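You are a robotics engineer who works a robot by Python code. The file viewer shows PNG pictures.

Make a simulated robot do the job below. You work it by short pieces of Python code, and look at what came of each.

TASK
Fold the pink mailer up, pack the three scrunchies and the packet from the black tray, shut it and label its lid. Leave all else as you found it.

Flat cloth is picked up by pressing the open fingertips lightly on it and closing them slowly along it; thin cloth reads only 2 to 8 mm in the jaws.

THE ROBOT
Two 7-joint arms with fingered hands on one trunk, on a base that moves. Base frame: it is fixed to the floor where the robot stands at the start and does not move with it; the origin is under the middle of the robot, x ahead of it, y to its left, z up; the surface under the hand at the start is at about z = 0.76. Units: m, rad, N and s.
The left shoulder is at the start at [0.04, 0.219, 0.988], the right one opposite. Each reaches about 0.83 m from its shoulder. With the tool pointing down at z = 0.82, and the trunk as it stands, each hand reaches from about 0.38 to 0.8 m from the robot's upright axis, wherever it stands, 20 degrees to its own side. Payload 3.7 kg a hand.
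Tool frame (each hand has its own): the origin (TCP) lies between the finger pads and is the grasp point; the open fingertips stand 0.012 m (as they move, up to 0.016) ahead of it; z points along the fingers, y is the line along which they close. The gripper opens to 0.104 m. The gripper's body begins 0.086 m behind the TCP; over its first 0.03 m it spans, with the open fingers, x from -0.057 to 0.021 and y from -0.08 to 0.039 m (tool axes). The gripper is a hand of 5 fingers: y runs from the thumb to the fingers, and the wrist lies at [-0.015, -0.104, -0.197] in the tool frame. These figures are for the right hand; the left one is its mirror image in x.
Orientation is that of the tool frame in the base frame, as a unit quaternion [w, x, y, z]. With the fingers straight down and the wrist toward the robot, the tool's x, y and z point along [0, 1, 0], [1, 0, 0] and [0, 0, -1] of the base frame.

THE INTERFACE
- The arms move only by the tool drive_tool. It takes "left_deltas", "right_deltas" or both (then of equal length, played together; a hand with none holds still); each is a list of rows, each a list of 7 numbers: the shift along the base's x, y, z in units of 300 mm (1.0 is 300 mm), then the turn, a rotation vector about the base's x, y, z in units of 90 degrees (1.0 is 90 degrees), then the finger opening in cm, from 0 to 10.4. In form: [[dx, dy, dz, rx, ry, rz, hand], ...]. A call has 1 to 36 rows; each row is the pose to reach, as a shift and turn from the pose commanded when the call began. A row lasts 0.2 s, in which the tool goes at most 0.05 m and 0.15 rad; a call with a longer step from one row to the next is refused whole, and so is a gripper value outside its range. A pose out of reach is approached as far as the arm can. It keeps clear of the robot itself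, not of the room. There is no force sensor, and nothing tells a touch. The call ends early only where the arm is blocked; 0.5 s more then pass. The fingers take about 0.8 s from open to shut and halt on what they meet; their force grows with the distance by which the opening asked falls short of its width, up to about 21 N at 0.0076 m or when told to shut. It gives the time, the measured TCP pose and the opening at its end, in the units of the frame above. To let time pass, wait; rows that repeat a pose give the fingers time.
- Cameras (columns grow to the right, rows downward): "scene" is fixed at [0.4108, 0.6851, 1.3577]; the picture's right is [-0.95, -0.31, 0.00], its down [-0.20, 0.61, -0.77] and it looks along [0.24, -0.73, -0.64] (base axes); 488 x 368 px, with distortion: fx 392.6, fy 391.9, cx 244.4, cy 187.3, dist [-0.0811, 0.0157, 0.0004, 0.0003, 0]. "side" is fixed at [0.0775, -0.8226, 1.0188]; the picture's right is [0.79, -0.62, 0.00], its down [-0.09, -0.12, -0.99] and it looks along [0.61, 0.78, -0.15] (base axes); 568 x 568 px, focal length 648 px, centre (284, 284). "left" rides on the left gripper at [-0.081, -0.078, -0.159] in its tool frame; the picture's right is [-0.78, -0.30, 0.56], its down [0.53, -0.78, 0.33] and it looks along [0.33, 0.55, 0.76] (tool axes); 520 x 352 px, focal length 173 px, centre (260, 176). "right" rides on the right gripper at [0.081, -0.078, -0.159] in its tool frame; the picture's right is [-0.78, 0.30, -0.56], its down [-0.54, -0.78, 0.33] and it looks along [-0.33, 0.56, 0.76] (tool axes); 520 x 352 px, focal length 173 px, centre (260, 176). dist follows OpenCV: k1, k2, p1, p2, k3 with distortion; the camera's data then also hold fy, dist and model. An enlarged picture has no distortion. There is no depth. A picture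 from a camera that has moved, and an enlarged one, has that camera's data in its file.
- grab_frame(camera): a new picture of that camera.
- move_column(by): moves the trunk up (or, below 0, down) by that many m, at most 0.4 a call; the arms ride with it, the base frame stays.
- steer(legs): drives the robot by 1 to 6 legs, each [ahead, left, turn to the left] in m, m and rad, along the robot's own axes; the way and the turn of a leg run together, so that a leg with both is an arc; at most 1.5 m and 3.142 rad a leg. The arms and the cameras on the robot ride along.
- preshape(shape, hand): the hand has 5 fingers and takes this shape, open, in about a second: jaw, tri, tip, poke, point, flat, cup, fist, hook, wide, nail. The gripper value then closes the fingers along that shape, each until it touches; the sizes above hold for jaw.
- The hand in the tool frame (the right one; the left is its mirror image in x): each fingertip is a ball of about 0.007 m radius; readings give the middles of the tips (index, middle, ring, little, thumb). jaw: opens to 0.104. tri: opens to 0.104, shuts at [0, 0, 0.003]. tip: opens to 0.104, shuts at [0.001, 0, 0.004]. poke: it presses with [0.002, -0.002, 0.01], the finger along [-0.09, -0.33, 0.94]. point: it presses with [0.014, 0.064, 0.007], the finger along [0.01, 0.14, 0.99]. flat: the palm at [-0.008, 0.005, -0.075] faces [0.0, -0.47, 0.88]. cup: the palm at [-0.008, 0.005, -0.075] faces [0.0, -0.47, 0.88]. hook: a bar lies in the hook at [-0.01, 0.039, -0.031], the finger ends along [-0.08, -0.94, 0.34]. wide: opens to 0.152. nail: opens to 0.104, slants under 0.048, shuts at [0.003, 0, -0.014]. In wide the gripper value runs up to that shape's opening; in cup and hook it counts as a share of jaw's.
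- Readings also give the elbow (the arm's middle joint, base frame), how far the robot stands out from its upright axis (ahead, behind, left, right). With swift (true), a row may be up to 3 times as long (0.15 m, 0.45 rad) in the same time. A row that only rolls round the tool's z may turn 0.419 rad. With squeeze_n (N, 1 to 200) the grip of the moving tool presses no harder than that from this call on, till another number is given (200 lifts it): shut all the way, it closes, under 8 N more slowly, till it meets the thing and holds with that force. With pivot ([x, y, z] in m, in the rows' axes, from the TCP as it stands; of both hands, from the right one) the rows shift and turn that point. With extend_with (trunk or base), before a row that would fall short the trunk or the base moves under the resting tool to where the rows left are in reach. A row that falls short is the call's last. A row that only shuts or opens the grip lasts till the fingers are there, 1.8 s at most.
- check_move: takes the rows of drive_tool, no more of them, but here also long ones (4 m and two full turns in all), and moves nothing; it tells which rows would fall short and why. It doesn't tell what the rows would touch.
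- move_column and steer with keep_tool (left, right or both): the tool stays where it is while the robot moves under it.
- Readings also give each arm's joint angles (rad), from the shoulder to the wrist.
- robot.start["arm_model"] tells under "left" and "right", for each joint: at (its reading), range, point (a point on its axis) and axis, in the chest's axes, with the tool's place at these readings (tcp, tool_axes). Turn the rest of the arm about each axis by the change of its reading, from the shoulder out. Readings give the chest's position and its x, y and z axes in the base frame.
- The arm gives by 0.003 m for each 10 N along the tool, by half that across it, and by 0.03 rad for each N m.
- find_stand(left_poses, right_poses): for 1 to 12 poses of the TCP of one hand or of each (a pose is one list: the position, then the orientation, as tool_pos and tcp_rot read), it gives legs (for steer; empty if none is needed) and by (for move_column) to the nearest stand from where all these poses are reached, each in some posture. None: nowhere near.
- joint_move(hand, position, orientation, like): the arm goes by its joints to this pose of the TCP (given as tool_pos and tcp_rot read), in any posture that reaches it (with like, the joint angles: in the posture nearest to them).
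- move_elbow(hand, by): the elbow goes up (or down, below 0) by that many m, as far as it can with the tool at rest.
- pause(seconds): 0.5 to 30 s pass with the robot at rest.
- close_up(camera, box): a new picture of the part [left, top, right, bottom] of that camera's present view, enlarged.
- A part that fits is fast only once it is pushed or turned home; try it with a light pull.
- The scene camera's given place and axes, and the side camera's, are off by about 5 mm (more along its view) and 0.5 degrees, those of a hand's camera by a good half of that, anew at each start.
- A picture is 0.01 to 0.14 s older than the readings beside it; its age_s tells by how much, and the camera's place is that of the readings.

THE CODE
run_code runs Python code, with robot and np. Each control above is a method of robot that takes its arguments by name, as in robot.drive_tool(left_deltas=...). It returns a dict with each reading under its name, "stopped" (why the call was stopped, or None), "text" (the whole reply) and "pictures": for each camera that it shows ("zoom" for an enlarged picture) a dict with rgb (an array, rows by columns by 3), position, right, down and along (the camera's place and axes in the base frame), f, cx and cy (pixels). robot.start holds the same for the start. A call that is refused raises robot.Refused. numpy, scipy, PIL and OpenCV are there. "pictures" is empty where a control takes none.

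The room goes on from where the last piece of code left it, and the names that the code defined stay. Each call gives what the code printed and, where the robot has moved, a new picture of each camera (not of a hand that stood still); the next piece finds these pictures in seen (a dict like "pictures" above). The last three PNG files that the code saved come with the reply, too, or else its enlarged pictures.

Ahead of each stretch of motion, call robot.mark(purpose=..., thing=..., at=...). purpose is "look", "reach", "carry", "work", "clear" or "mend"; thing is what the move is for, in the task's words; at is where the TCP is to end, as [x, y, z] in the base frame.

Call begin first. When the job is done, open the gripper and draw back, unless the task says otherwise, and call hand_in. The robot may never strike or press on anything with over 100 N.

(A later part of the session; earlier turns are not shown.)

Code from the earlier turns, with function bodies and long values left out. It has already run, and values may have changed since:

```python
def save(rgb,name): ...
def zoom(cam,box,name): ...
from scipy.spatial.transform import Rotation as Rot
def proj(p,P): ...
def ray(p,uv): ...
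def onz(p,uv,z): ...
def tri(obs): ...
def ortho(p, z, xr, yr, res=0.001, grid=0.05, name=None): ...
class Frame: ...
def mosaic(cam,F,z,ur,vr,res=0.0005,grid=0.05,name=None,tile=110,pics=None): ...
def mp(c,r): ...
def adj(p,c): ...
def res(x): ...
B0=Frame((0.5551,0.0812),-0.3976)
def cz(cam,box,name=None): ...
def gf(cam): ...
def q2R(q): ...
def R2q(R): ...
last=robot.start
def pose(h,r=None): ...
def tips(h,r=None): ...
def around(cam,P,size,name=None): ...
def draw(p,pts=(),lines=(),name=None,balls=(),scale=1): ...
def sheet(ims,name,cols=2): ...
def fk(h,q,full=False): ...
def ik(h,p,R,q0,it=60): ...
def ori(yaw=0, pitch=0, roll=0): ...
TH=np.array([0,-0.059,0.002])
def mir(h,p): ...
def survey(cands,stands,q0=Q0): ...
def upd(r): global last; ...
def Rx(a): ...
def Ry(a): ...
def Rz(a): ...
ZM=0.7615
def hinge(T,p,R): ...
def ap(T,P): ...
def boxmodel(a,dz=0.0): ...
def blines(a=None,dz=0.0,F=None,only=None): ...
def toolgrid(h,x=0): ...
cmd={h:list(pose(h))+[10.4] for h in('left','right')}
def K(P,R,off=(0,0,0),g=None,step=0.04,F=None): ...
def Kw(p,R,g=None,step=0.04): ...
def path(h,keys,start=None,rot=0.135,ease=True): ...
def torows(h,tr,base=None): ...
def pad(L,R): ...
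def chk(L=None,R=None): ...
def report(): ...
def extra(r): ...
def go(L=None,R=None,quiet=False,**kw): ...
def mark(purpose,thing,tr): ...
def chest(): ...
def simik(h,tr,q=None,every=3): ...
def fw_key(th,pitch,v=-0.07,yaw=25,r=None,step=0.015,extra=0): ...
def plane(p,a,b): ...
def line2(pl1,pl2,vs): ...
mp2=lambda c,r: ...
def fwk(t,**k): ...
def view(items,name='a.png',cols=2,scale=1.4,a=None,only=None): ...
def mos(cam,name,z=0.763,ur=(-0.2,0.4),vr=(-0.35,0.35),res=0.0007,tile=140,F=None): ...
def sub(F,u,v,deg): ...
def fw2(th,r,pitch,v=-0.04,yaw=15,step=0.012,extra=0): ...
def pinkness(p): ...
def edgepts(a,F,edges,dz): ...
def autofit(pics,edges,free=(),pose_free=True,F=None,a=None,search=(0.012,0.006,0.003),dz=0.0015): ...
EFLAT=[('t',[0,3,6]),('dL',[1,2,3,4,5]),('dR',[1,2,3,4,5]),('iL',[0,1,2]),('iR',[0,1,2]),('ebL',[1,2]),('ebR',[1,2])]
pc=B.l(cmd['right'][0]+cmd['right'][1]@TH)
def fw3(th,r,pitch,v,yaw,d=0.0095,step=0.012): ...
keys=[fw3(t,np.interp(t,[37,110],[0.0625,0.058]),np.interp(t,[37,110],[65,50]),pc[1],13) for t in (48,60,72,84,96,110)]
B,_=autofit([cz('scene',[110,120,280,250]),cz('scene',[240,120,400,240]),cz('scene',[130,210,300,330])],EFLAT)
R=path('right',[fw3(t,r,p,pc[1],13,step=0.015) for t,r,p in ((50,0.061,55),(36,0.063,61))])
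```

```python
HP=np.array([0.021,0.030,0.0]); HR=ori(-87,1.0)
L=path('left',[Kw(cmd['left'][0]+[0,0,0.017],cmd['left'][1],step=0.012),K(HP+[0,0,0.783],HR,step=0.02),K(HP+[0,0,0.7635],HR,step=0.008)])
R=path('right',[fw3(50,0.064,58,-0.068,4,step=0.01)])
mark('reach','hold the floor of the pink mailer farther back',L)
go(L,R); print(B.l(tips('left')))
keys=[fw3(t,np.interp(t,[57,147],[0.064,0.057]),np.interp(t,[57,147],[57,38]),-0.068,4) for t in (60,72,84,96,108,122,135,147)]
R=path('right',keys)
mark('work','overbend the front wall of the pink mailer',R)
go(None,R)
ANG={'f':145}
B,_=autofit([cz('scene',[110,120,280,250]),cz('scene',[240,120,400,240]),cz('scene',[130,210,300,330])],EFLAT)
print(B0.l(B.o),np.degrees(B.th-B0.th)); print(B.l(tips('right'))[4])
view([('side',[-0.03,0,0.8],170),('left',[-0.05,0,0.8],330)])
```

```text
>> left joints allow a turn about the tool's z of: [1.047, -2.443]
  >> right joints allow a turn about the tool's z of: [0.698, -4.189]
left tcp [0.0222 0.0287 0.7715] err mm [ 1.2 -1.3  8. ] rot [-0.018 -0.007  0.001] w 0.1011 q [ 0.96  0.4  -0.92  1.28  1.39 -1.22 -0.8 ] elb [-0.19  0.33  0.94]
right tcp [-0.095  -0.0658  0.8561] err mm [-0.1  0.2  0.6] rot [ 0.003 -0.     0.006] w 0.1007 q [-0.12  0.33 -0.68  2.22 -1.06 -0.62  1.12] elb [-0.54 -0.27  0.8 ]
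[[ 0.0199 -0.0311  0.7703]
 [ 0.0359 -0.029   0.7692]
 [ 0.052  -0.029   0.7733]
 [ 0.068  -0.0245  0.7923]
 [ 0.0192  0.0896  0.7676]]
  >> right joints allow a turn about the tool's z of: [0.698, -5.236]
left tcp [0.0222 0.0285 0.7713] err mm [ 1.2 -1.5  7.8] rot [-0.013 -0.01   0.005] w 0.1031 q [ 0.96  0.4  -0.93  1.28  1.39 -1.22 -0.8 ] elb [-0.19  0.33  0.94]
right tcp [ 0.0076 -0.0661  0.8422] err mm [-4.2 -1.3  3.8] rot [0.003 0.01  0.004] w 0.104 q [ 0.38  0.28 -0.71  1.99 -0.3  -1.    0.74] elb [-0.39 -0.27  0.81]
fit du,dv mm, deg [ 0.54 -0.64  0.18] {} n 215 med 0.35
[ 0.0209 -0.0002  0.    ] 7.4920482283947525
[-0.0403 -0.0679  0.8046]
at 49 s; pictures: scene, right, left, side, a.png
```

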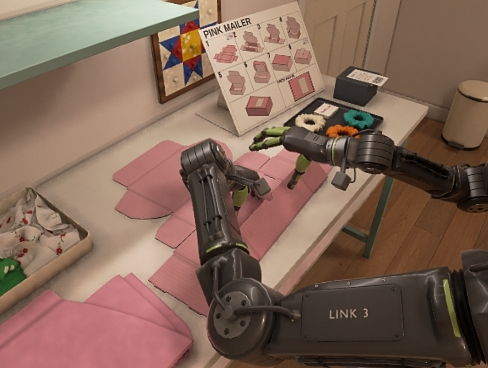

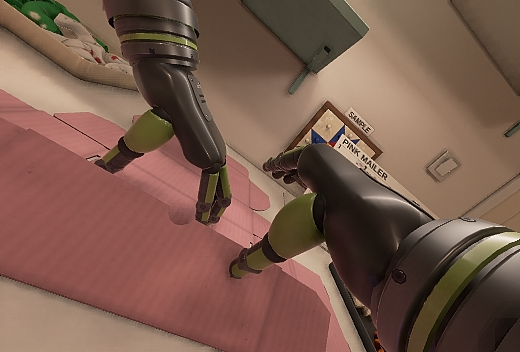

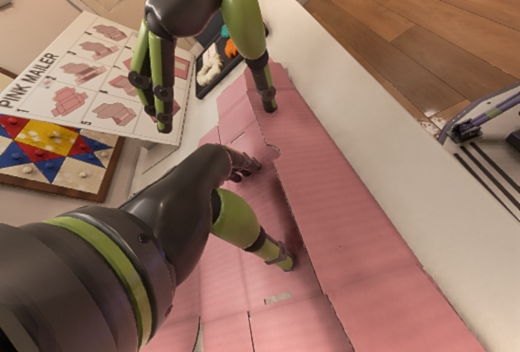

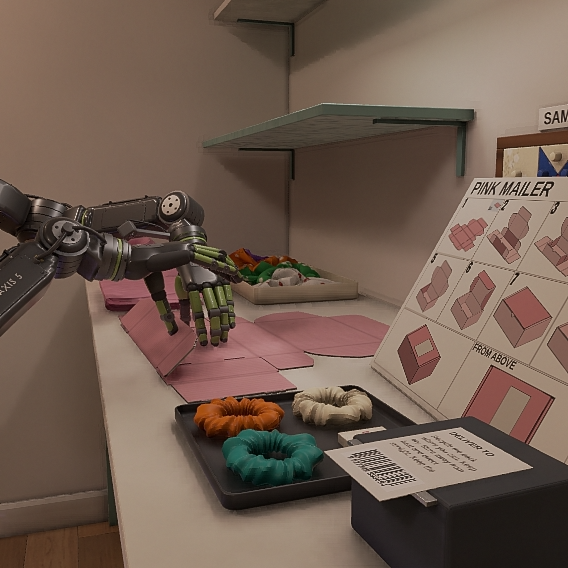

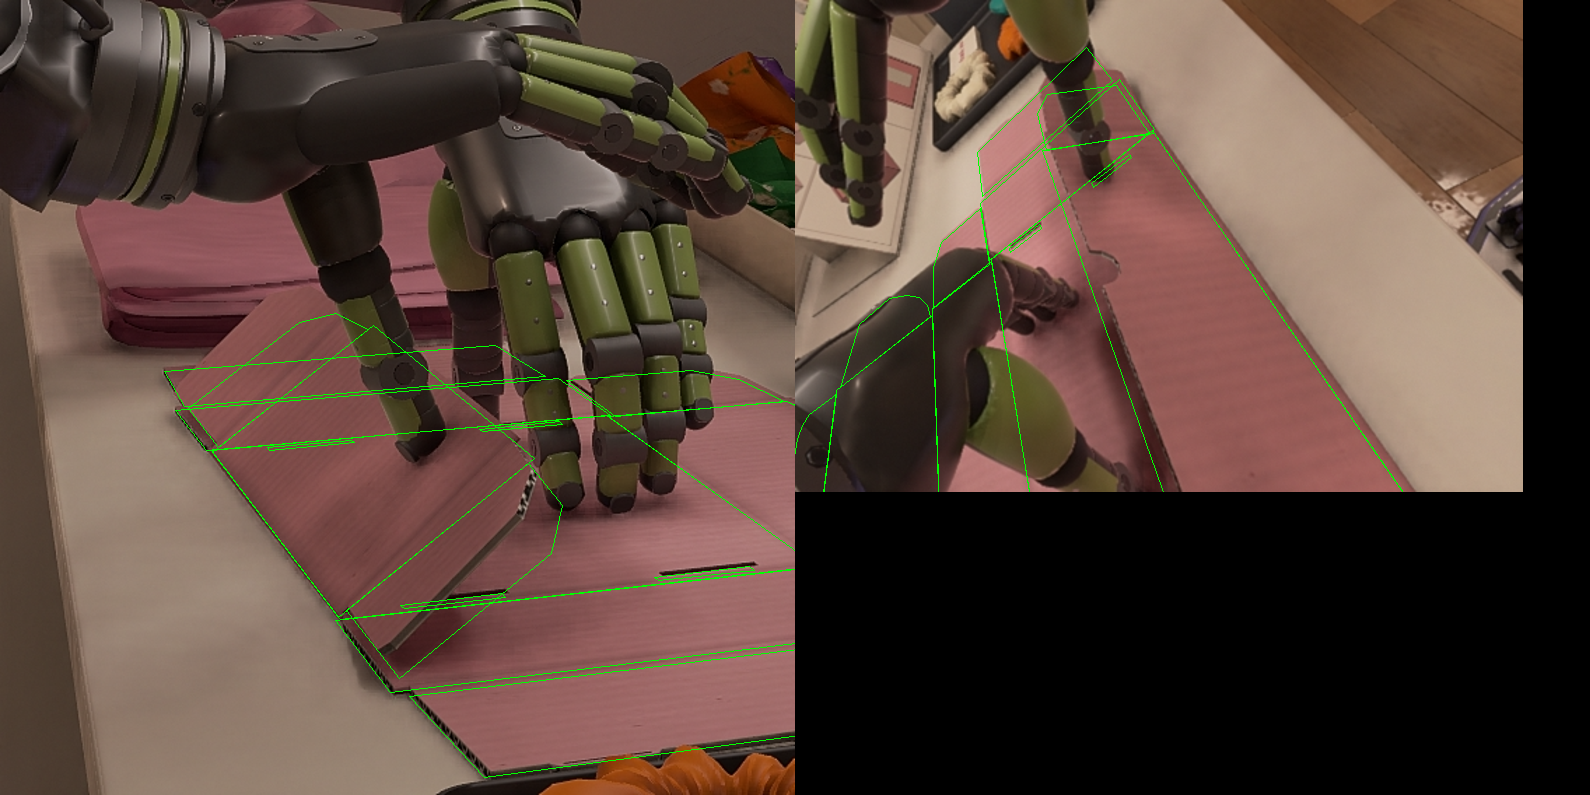

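```python
R=path('right',[fw3(t,np.interp(t,[57,147],[0.064,0.057]),np.interp(t,[57,147],[48,38]),-0.068,4,step=0.02) for t in (130,110,90,75,62)])
mark('clear','front wall of the pink mailer',R)
go(None,R)
ANG={'f':80}
view([('side',[-0.05,0,0.8],170),('left',[-0.07,0,0.8],330)])
```

```text
>> right joints allow a turn about the tool's z of: [0.698, -5.061]
left tcp [0.0213 0.0291 0.7727] err mm [ 0.7 -1.4  9.2] rot [-0.014 -0.008  0.003] w 0.0988 q [ 0.96  0.4  -0.93  1.28  1.39 -1.22 -0.8 ] elb [-0.19  0.33  0.94]
right tcp [-0.0762 -0.0635  0.8583] err mm [-0.3  1.8  0.3] rot [-0.001  0.004  0.002] w 0.104 q [ 0.08  0.35 -0.74  2.26 -0.63 -0.9   0.84] elb [-0.49 -0.28  0.8 ]
at 50 s; pictures: scene, right, left, side, a.png
```

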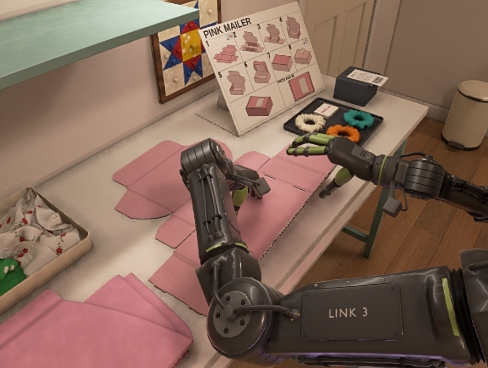

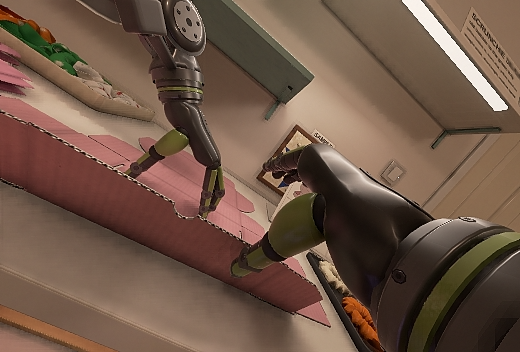

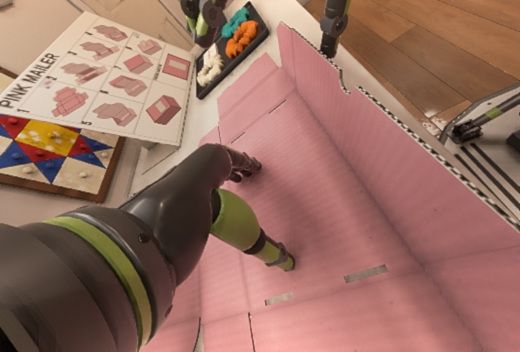

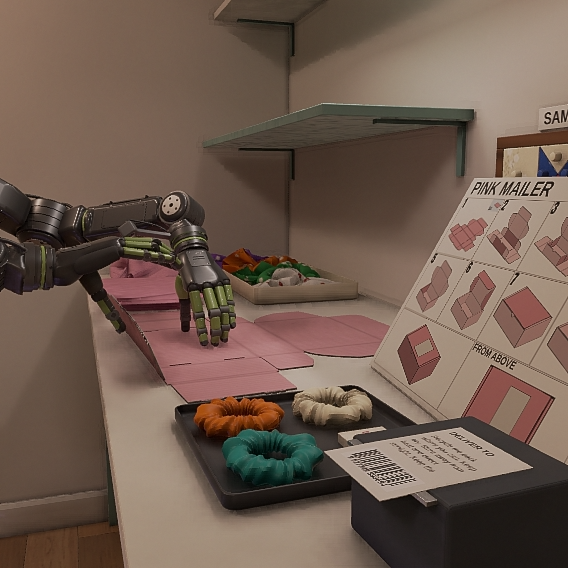

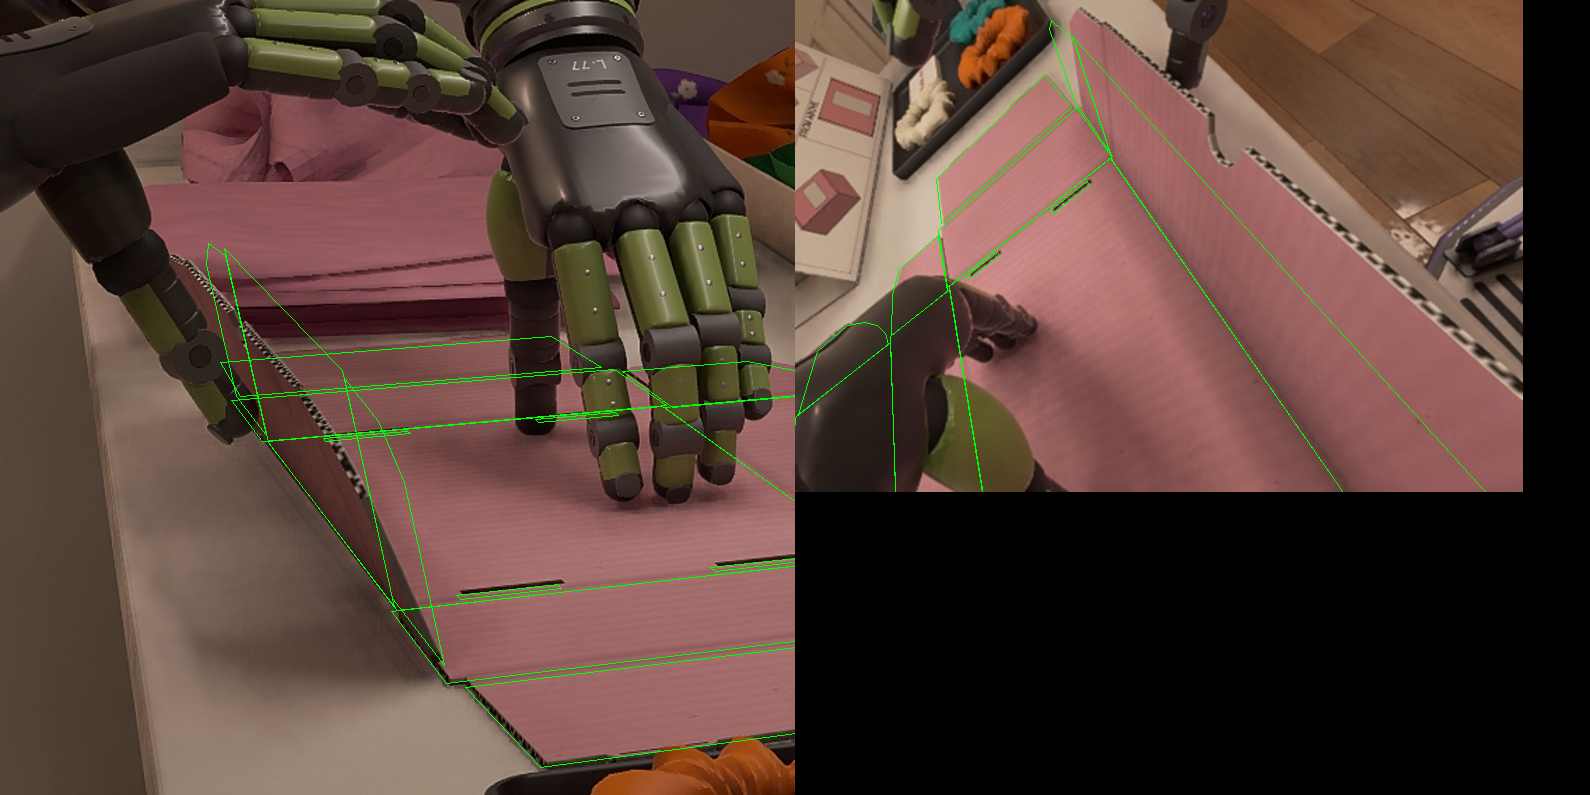

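```python
ANG={'f':66}
T=B.l(tips('right'))[4]; print(T,np.degrees(np.arctan2(T[2]-ZM,-0.076-T[0])),np.hypot(T[2]-ZM,-0.076-T[0]))
view([('side',T,95),('left',T,87),('scene',T,82),('right',[-0.1,-0.03,0.8],150)],only=['f','efR','efL','floor'])
```

```text
[-0.1147 -0.0664  0.8139] 53.547609924156134 0.06515629589750203
at 50 s; pictures: a.png
```

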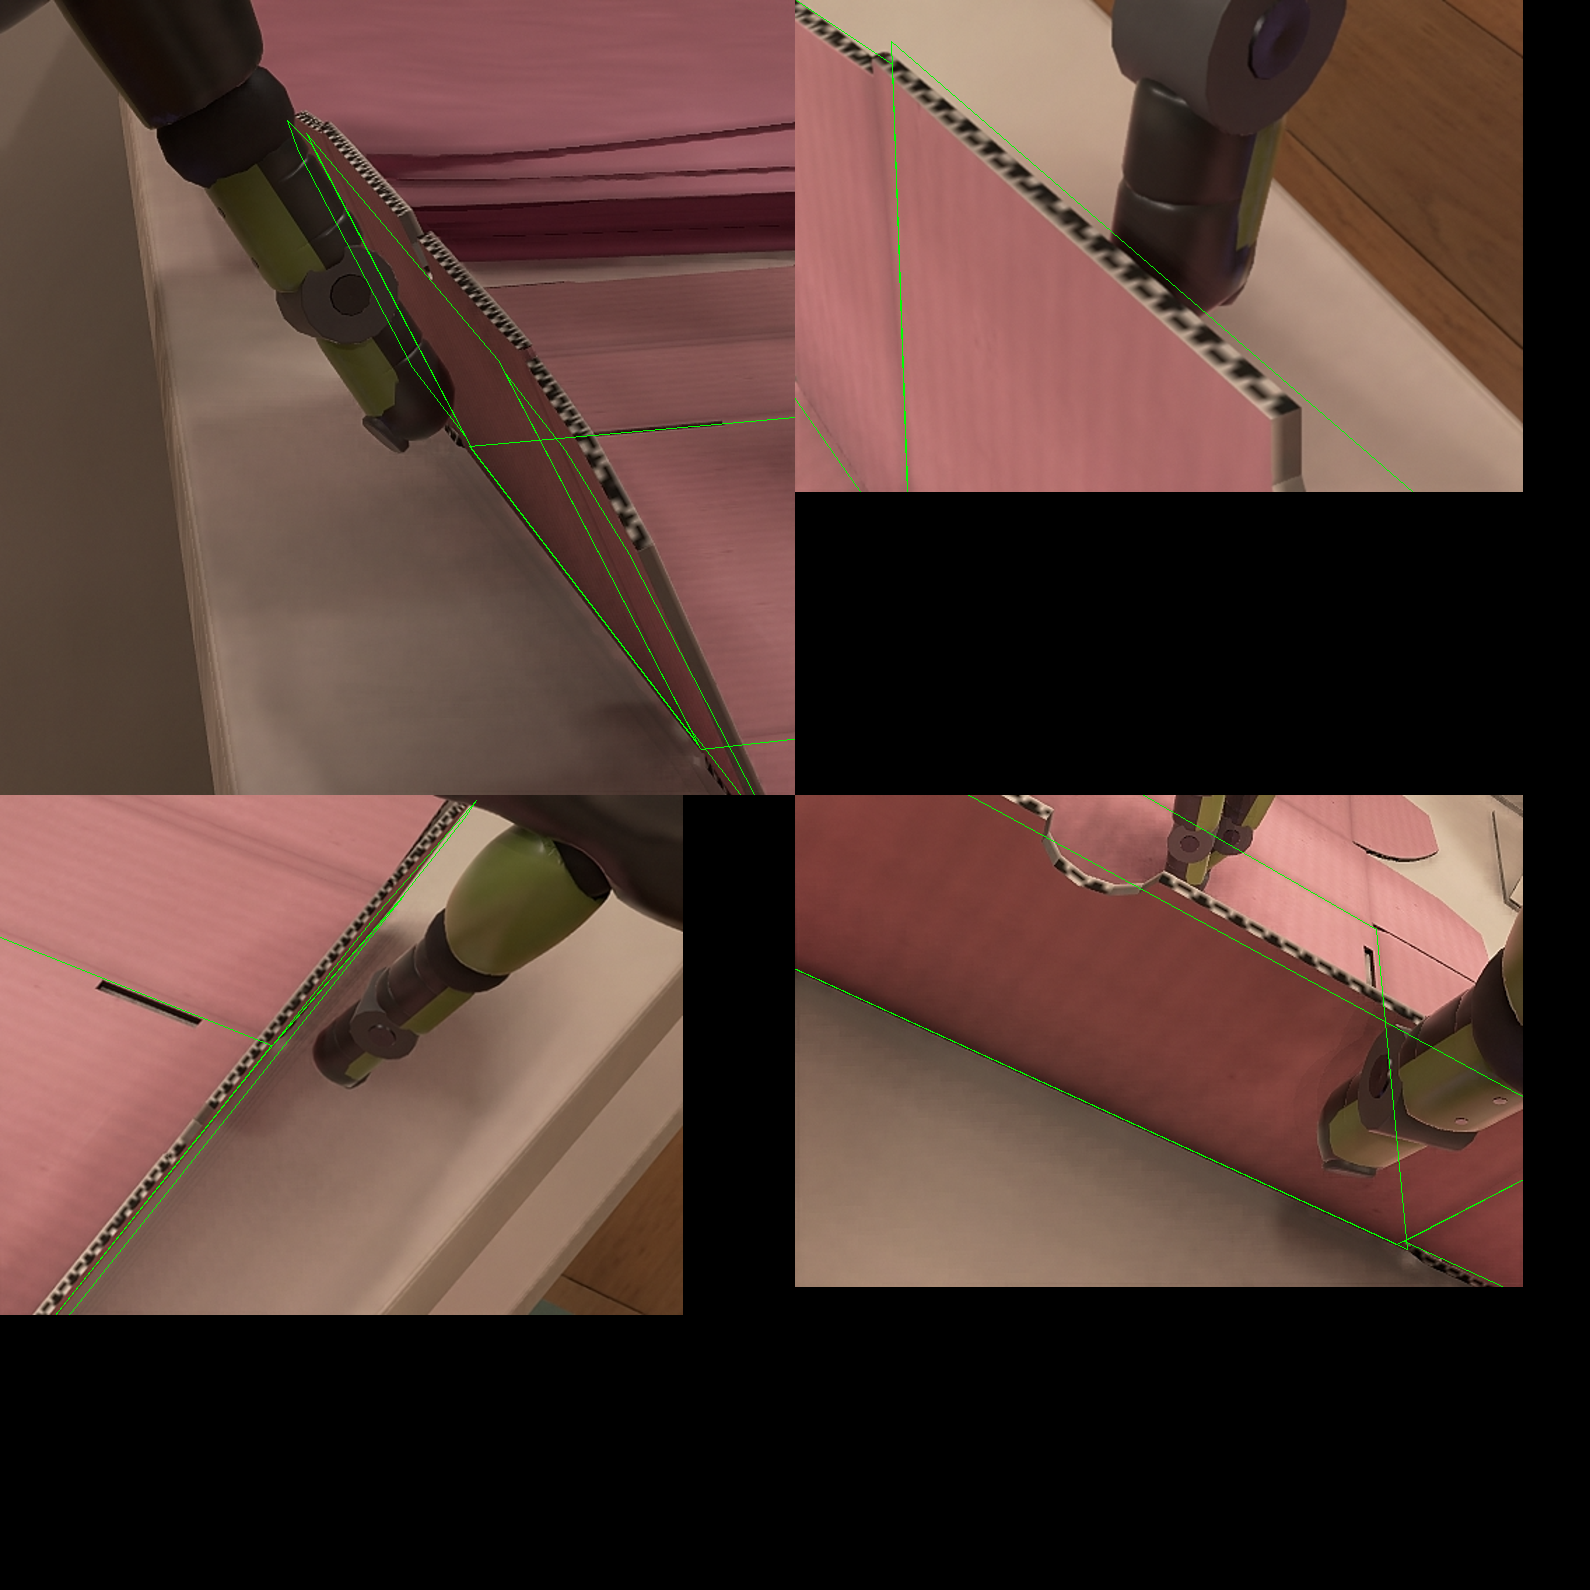

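```python
ANG={'f':69}
def fn(f,n):
    f=np.array(f,float);f/=np.linalg.norm(f); n=np.array(n,float); n=n-f*(n@f); n/=np.linalg.norm(n)
    y=0.883*f-0.469*n; z=0.469*f+0.883*n; y/=np.linalg.norm(y); z/=np.linalg.norm(z)
    return np.stack([np.cross(y,z),y,z],1)
def paddle(yaw,slope,roll,h='left'):
    # fingers point along yaw, slope down; roll 0 palm up, 90 palm toward the robot, 180 palm down
    f=Rz(yaw)@np.array([np.cos(np.radians(slope)),0,-np.sin(np.radians(slope))])
    n0=np.array([0,0,1.]); n0=n0-f*(n0@f); n0/=np.linalg.norm(n0)
    n=Rot.from_rotvec(f*np.radians(roll)*(1 if h=='left' else -1)).as_matrix()@n0
    return fn(f,n)
print(paddle(-90,0,90)@np.array([0,-0.469,0.883]))
FT=np.array([0.011,0.106,-0.019])
B2=sub(B,-0.075,0,0)
keysL=[K([0.02,0.04,0.83],ori(-87,1),step=0.03),
 K([0.04,0.14,0.88],paddle(-70,50,110),FT),K([0.06,0.21,0.87],paddle(-70,47,60),FT),K([0.10,0.25,0.85],paddle(-74,42,15),FT)]
L=path('left',keysL); print(len(L)); q=simik('left',L)
L2=path('left',[K([0.2,0.14,0.775],paddle(-78,40,0),FT,F=B2),K([0.17,0.14,0.86],paddle(-85,35,45),FT,F=B2),K([0.09,0.11,0.86],paddle(-90,35,90),FT,F=B2),K([0.04,0.10,0.82],paddle(-90,35,130),FT,F=B2)],start=L[-1]); q=simik('left',L2,q)
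def pinchF(psi,du=0,lift=0,v=0.01,r=0.045,th=69,yaw=0,step=0.035,g=None,F=None):
    a=np.radians(th+psi); P=np.array([-0.076+du-r*np.cos(a),v,ZM+lift+r*np.sin(a)])
    return K(P,ori(yaw,90-th-psi),step=step,g=g,F=F)
R=path('right',[pinchF(0,r=0.085,g=5),pinchF(0),pinchF(20,0.005,0.06),pinchF(32,0.0,0.12),pinchF(42,-0.01,0.22)]); q=simik('right',R)
```

```text
[-0.9998 -0.      0.    ]
26
0 [ 0.98  0.41 -0.93  1.28  1.4  -1.25 -0.79] err 0.000 0.00 elb [-0.19  0.33  0.94] wr [0.03 0.14 0.98]
3 [ 1.09  0.45 -0.9   1.34  1.47 -1.38 -0.55] err 0.000 0.00 elb [-0.18  0.35  0.97] wr [0.04 0.16 1.05]
6 [ 1.14  0.54 -0.89  1.35  1.58 -1.51 -0.18] err 0.000 0.00 elb [-0.18  0.37  0.99] wr [0.04 0.2  1.08]
9 [ 1.16  0.68 -0.88  1.39  1.71 -1.61  0.16] err 0.000 0.00 elb [-0.19  0.41  1.01] wr [0.04 0.25 1.09]
12 [ 1.17  0.79 -0.9   1.39  1.85 -1.67  0.48] err 0.000 0.00 elb [-0.21  0.44  1.02] wr [0.04 0.3  1.1 ]
15 [ 1.12  0.88 -0.88  1.34  2.01 -1.62  0.73] err 0.000 0.00 elb [-0.23  0.46  1.02] wr [0.04 0.36 1.08]
18 [ 1.05  0.93 -0.84  1.26  2.15 -1.54  0.95] err 0.000 0.00 elb [-0.24  0.48  1.01] wr [0.04 0.41 1.06]
21 [ 0.97  0.95 -0.79  1.16  2.26 -1.47  1.17] err 0.000 0.00 elb [-0.25  0.48  1.  ] wr [0.04 0.45 1.02]
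24 [ 0.94  0.9  -0.72  0.99  2.32 -1.42  1.41] err 0.000 0.00 elb [-0.25  0.47  0.99] wr [0.04 0.48 0.99]
25 [ 0.93  0.89 -0.7   0.95  2.31 -1.42  1.46] err 0.000 0.00 elb [-0.25  0.47  0.99] wr [0.05 0.48 0.99]
0 [ 0.92  0.83 -0.7   0.93  2.29 -1.38  1.47] err 0.000 0.00 elb [-0.24  0.46  0.98] wr [0.05 0.46 0.97]
3 [ 0.88  0.61 -0.68  0.83  2.21 -1.23  1.56] err 0.000 0.00 elb [-0.22  0.4   0.94] wr [0.07 0.38 0.9 ]
6 [ 1.01  0.52 -0.63  0.56  2.14 -1.52  1.23] err 0.000 0.00 elb [-0.19  0.37  0.96] wr [0.1  0.39 0.92]
9 [ 1.08  0.53 -0.61  0.59  2.09 -1.72  1.01] err 0.000 0.00 elb [-0.18  0.37  0.98] wr [0.11 0.39 0.96]
12 [ 1.1   0.54 -0.63  0.66  2.05 -1.84  0.76] err 0.000 0.00 elb [-0.18  0.37  0.99] wr [0.11 0.38 0.99]
15 [ 1.03  0.6  -0.66  0.91  2.03 -1.85  0.55] err 0.000 0.00 elb [-0.2   0.39  0.97] wr [0.09 0.36 1.  ]
18 [ 0.99  0.66 -0.72  1.12  1.99 -1.83  0.31] err 0.000 0.00 elb [-0.21  0.41  0.97] wr [0.07 0.33 1.01]
21 [ 0.95  0.73 -0.77  1.32  1.92 -1.75  0.05] err 0.000 0.00 elb [-0.22  0.43  0.97] wr [0.04 0.31 1.01]
24 [ 0.9   0.8  -0.82  1.47  1.83 -1.64 -0.19] err 0.000 0.00 elb [-0.24  0.45  0.96] wr [0.01 0.3  1.  ]
0 [ 0.11  0.28 -0.79  2.27 -0.61 -1.04  0.77] err 0.000 0.00 elb [-0.47 -0.26  0.79] wr [-0.3  -0.07  0.93]
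3 [ 0.22 -0.02 -0.83  2.18 -0.47 -1.53  0.56] err 0.000 0.00 elb [-0.43 -0.17  0.79] wr [-0.27 -0.    0.98]
6 [ 0.49 -0.19 -0.64  1.97 -0.21 -1.86  0.44] err 0.000 0.00 elb [-0.34 -0.13  0.83] wr [-0.19 -0.    1.05]
7 [ 0.71 -0.16 -0.63  1.88  0.02 -2.01  0.55] err 0.009 0.04 elb [-0.29 -0.14  0.87] wr [-0.16 -0.    1.1 ]
9 [ 1.31  0.11 -0.97  1.67  0.92 -2.    1.08] err 0.000 0.00 elb [-0.21 -0.24  1.03] wr [-0.12 -0.01  1.18]
11 [ 1.53  0.11 -1.03  1.5   1.2  -2.    1.1 ] err 0.000 0.00 elb [-0.2  -0.24  1.1 ] wr [-0.1  -0.01  1.25]
at 50 s; pictures: none, as the robot has not moved
```

```python
def pinchF(psi,pitch,du=0,lift=0,v=0.005,r=0.05,th=69,roll=30,yaw=0,step=0.035,g=None,F=None):
    a=np.radians(th+psi); P=np.array([-0.076+du-r*np.cos(a),v,ZM+lift+r*np.sin(a)])
    return K(P,ori(yaw,pitch,roll),step=step,g=g,F=F)
R=path('right',[pinchF(0,22,r=0.095,g=5,v=-0.03,roll=20),pinchF(0,18),pinchF(20,8,0.005,0.06),pinchF(32,0,0.0,0.12),pinchF(42,-8,-0.01,0.22)]); q=simik('right',R,every=2)
r=chk(L,R)
```

```text
0 [ 0.09  0.37 -0.73  2.3  -0.53 -0.96  0.82] err 0.000 0.00 elb [-0.48 -0.29  0.8 ] wr [-0.29 -0.1   0.93]
2 [ 0.17  0.38 -0.7   2.37 -0.18 -1.16  0.79] err 0.000 0.00 elb [-0.46 -0.29  0.81] wr [-0.29 -0.11  0.96]
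4 [ 0.22  0.34 -0.66  2.31  0.08 -1.21  0.82] err 0.000 0.00 elb [-0.44 -0.28  0.81] wr [-0.27 -0.11  0.97]
6 [ 0.32  0.29 -0.65  2.14  0.27 -1.19  0.85] err 0.000 0.00 elb [-0.41 -0.27  0.81] wr [-0.22 -0.11  0.96]
8 [ 0.62  0.2  -0.58  2.1   0.5  -1.58  0.93] err 0.000 0.00 elb [-0.32 -0.26  0.85] wr [-0.18 -0.11  1.06]
10 [ 0.87  0.15 -0.53  2.01  0.7  -1.82  1.05] err 0.000 0.00 elb [-0.27 -0.25  0.91] wr [-0.16 -0.11  1.14]
12 [ 1.07  0.14 -0.54  1.91  0.87 -1.91  1.16] err 0.000 0.00 elb [-0.23 -0.25  0.96] wr [-0.15 -0.11  1.2 ]
26 rows; every row is in reach
left fingertips at the last pose, as now bent (base frame): [[0.741, 0.281, 0.905], [0.725, 0.282, 0.902], [0.71, 0.289, 0.898], [0.698, 0.31, 0.891], [0.721, 0.325, 1.014]]
right fingertips at the last pose, as now bent (base frame): [[0.567, 0.087, 1.02], [0.563, 0.073, 1.011], [0.558, 0.057, 1.006], [0.551, 0.036, 1.015], [0.454, 0.112, 1.035]]
at 50 s; pictures: scene, side
```

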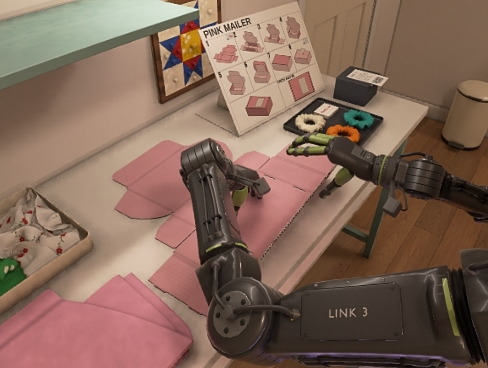

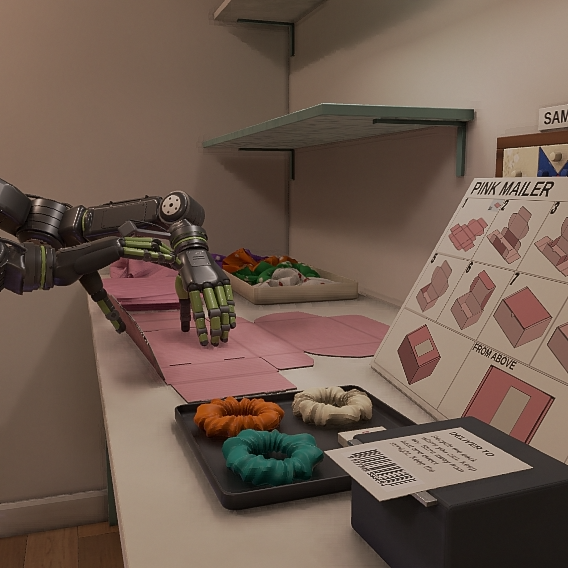

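```python
keysL=[K([0.02,0.04,0.83],ori(-87,1),step=0.03),
 K([0.05,0.13,0.88],paddle(-72,50,115),FT),K([0.09,0.20,0.86],paddle(-74,46,60),FT),K([0.128,0.235,0.815],paddle(-78,40,0),FT)]
L=path('left',keysL)
def onwall(r,off,v,th=69):
    a=np.radians(th); return np.array([-0.076-r*np.cos(a)+off*np.sin(a),v,ZM+r*np.sin(a)+off*np.cos(a)])
R=path('right',[K(onwall(0.066,0.028,-0.04),ori(2,32,12),g=8.2,step=0.02),K(onwall(0.05,0,0.005),ori(0,18,30),g=3.0,step=0.02)])
R=[list(cmd['right'])]*(len(L)-len(R)-4)+R
r=chk(L,R)
mark('reach','front wall and lid of the pink mailer',R)
go(L,R)
upd(robot.preshape(shape='flat',hand='left')); print(last['left_fingertips'],last['left_width'])
view([('side',[-0.09,0,0.81],150),('right',[-0.09,0,0.81],260)],only=['f','efR','efL','floor'])
```

```text
27 rows; left hand would fall short: row 26 (row 26: the arm is stretched; short by 0.02 m and 5.847 rad; another posture of the arm reaches the last pose; with extend_with the robot looks for a place from which the rows are in reach)
left fingertips at the last pose, as now bent (base frame): [[0.775, 0.262, 0.868], [0.758, 0.261, 0.868], [0.742, 0.266, 0.867], [0.728, 0.285, 0.862], [0.772, 0.308, 0.978]]
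right fingertips at the last pose, as now bent (base frame): [[0.54, 0.094, 0.826], [0.54, 0.08, 0.818], [0.537, 0.063, 0.813], [0.526, 0.043, 0.821], [0.432, 0.118, 0.788]]
  >> left joints allow a turn about the tool's z of: [2.269, -0.175]
  >> right joints allow a turn about the tool's z of: [0.873, -0.873]
left tcp [0.1339 0.2601 0.9201] err mm [-0.3  1.2 -0.3] rot [-0.     0.001  0.002] w 0.1035 q [ 0.96  0.72 -0.61  0.69  2.2  -1.46  1.56] elb [-0.22  0.43  0.97]
right tcp [-0.0945  0.0058  0.8087] err mm [-0.6  0.8  0.5] rot [-0.006 -0.001  0.   ] w 0.0305 q [ 0.22  0.34 -0.69  2.18  0.15 -1.05  0.87] elb [-0.44 -0.28  0.81]
[[-0.0107, 0.0918, -0.0188], [0.0119, 0.104, -0.018], [0.0324, 0.0943, -0.0198], [0.0524, 0.0719, -0.0325], [-0.0459, 0.0529, -0.0455]] 0.0
at 58 s; pictures: scene, right, left, side, a.png
```

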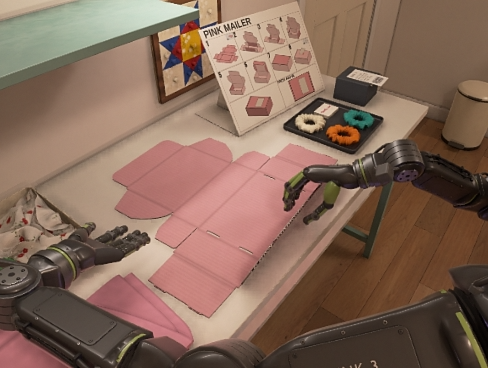

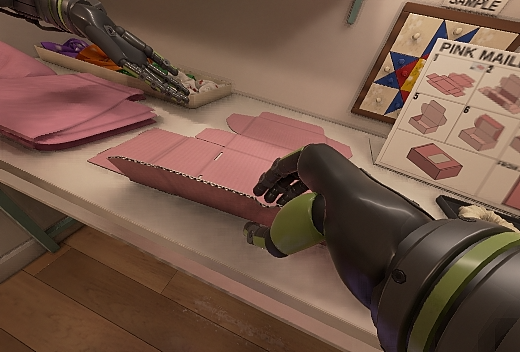

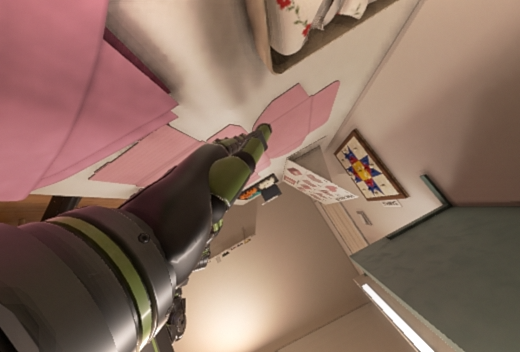

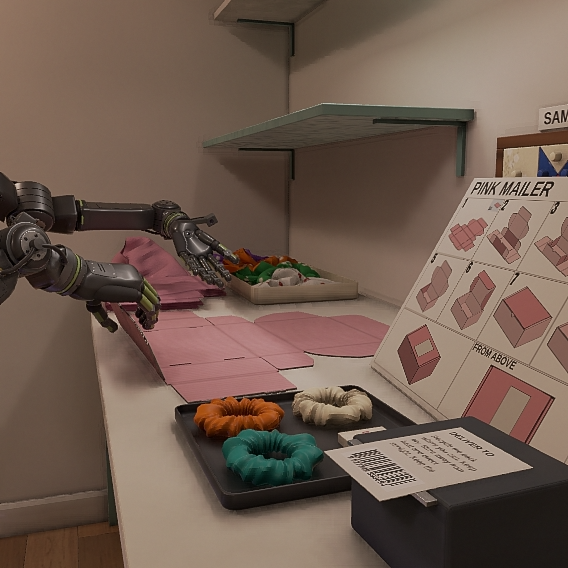

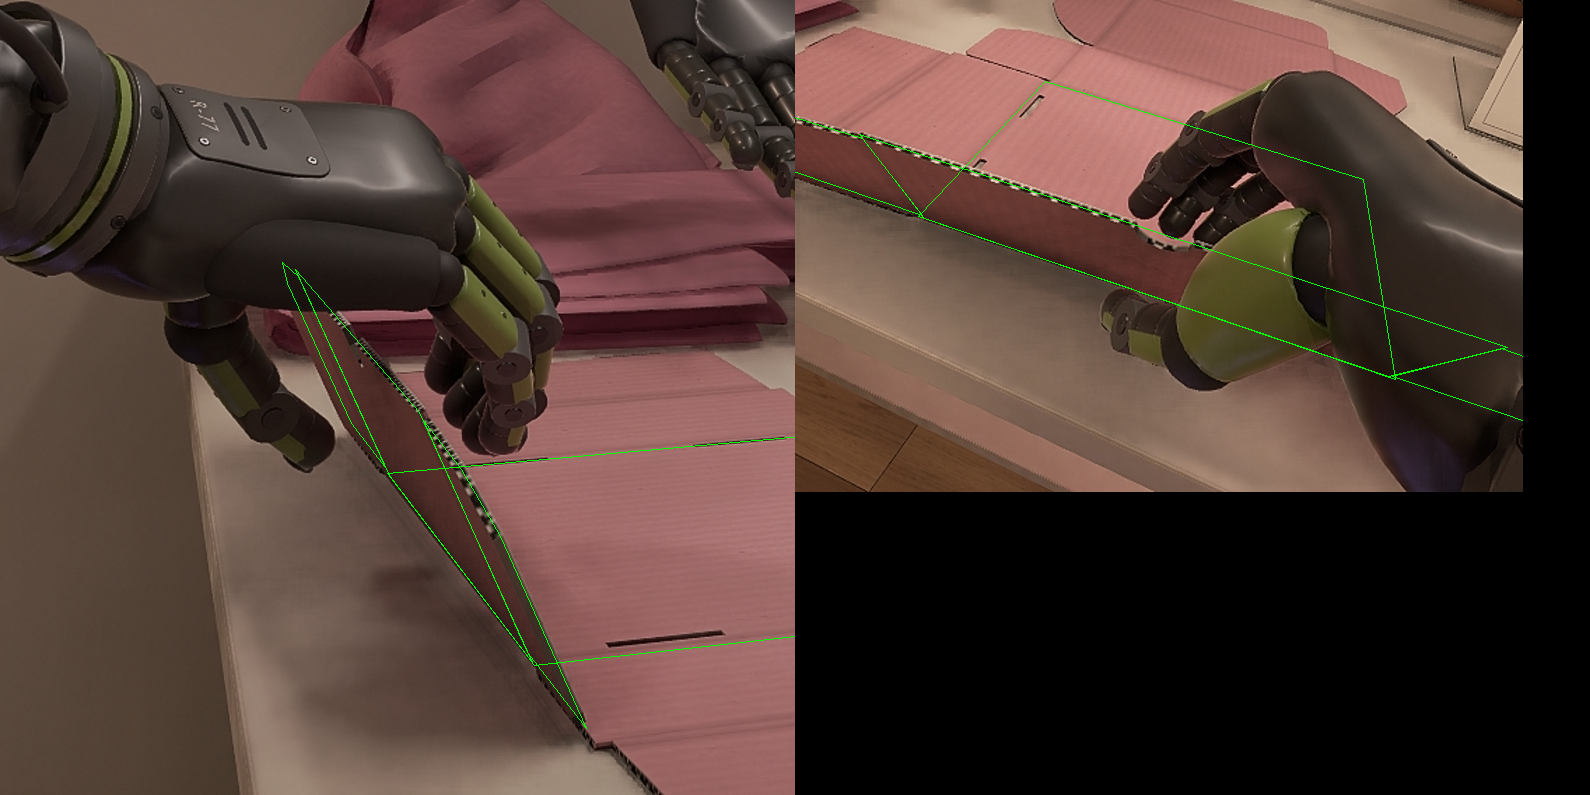

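```python
def torows(h,tr,base=None):
    p0,R0,_=base or cmd[h]; out=[]; prev=np.zeros(3)
    for p,R,g in tr:
        w=Rot.from_matrix(R@R0.T).as_rotvec(); n=np.linalg.norm(w)
        if n>1e-6:
            w2=w*(1-2*np.pi/n)
            if np.linalg.norm(w2-prev)<np.linalg.norm(w-prev): w=w2
        prev=w
        out.append([float(a) for a in np.r_[(p-p0)/0.3,w/(np.pi/2),g]])
    return out
def grip(h,g,n=1): return [[cmd[h][0].copy(),cmd[h][1].copy(),g] for _ in range(n)]
mark('work','pinch the front wall of the pink mailer',cmd['right'][0])
go(None,grip('right',0),squeeze_n=14)
R=path('right',[pinchF(7,15,0,0.02,step=0.015),pinchF(20,8,-0.002,0.06,step=0.025),pinchF(32,0,-0.006,0.12,step=0.03),pinchF(41,-8,-0.016,0.21,step=0.03)])
mark('work','lift the pink mailer so that its lid comes off the table',R)
go(None,R)
```

```text
>> right joints allow a turn about the tool's z of: [0.873, -0.873]
left tcp [0.134  0.2601 0.9201] err mm [-0.2  1.2 -0.3] rot [ 0.    -0.     0.004] w 0.096 q [ 0.96  0.72 -0.61  0.69  2.2  -1.46  1.56] elb [-0.22  0.43  0.97]
right tcp [-0.0942  0.0067  0.8095] err mm [-0.3  1.7  1.3] rot [-0.004  0.005  0.002] w 0.0 q [ 0.22  0.34 -0.69  2.17  0.16 -1.05  0.87] elb [-0.44 -0.28  0.81]
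  >> right joints allow a turn about the tool's z of: [2.443, -3.665]
left tcp [0.1341 0.2601 0.9198] err mm [-0.1  1.1 -0.6] rot [-0.002  0.     0.002] w 0.096 q [ 0.96  0.72 -0.61  0.7   2.2  -1.46  1.55] elb [-0.22  0.43  0.97]
right tcp [-0.0743  0.0048  1.0183] err mm [ 0.6 -0.2 -0.2] rot [ 0.002 -0.     0.002] w 0.0 q [ 1.12  0.28 -0.67  1.96  0.99 -1.78  1.27] elb [-0.24 -0.29  0.98]
at 63 s; pictures: scene, right, left, side
```

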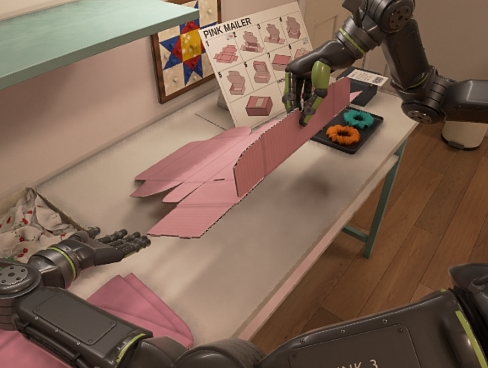

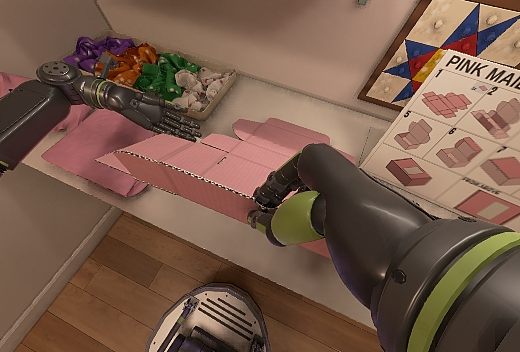

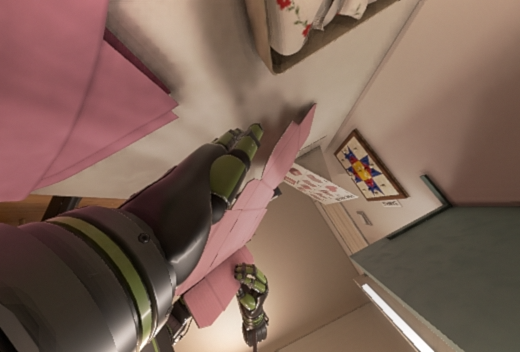

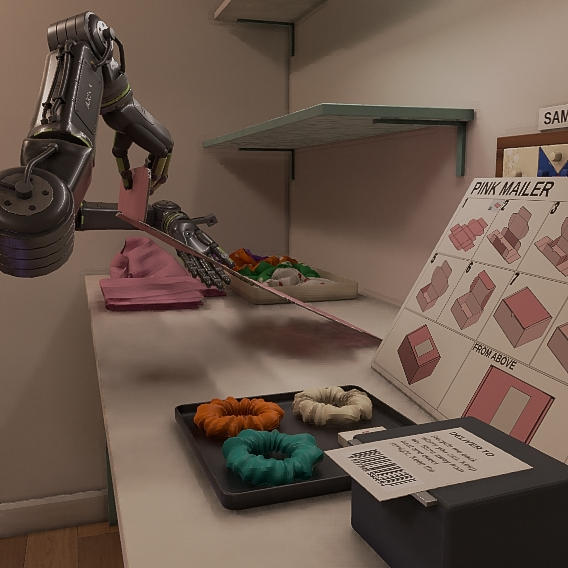

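```python
class F3:
    def __init__(s,R,o): s.R=R; s.o=o
    def w(s,p): return np.asarray(p,float)@s.R.T+s.o
    def l(s,P): return (np.asarray(P,float)-s.o)@s.R
def tilt(F,x):
    # x: du,dv,dz, rx,ry,rz(deg) about the floor's middle
    R=Rz(x[5])@Ry(x[4])@Rx(x[3]); c=np.array([0,0,ZM]); return F3(F.R@R,F.w(c+x[:3])-F.R@R@c)
Ft=tilt(B,np.array([-0.012,0,0.175,0,28,0]))
ANG={'f':69}
pa=cz('scene',[110,70,370,265]); pb=cz('side',[100,150,400,450]); pc_=cz('left',[150,80,350,340]); pd_=cz('right',[80,100,380,300])
sheet([draw(p,lines=blines(F=Ft),scale=1.5) for p in(pa,pb,pc_,pd_)],'a.png')
```

```text
at 63 s; pictures: a.png
```

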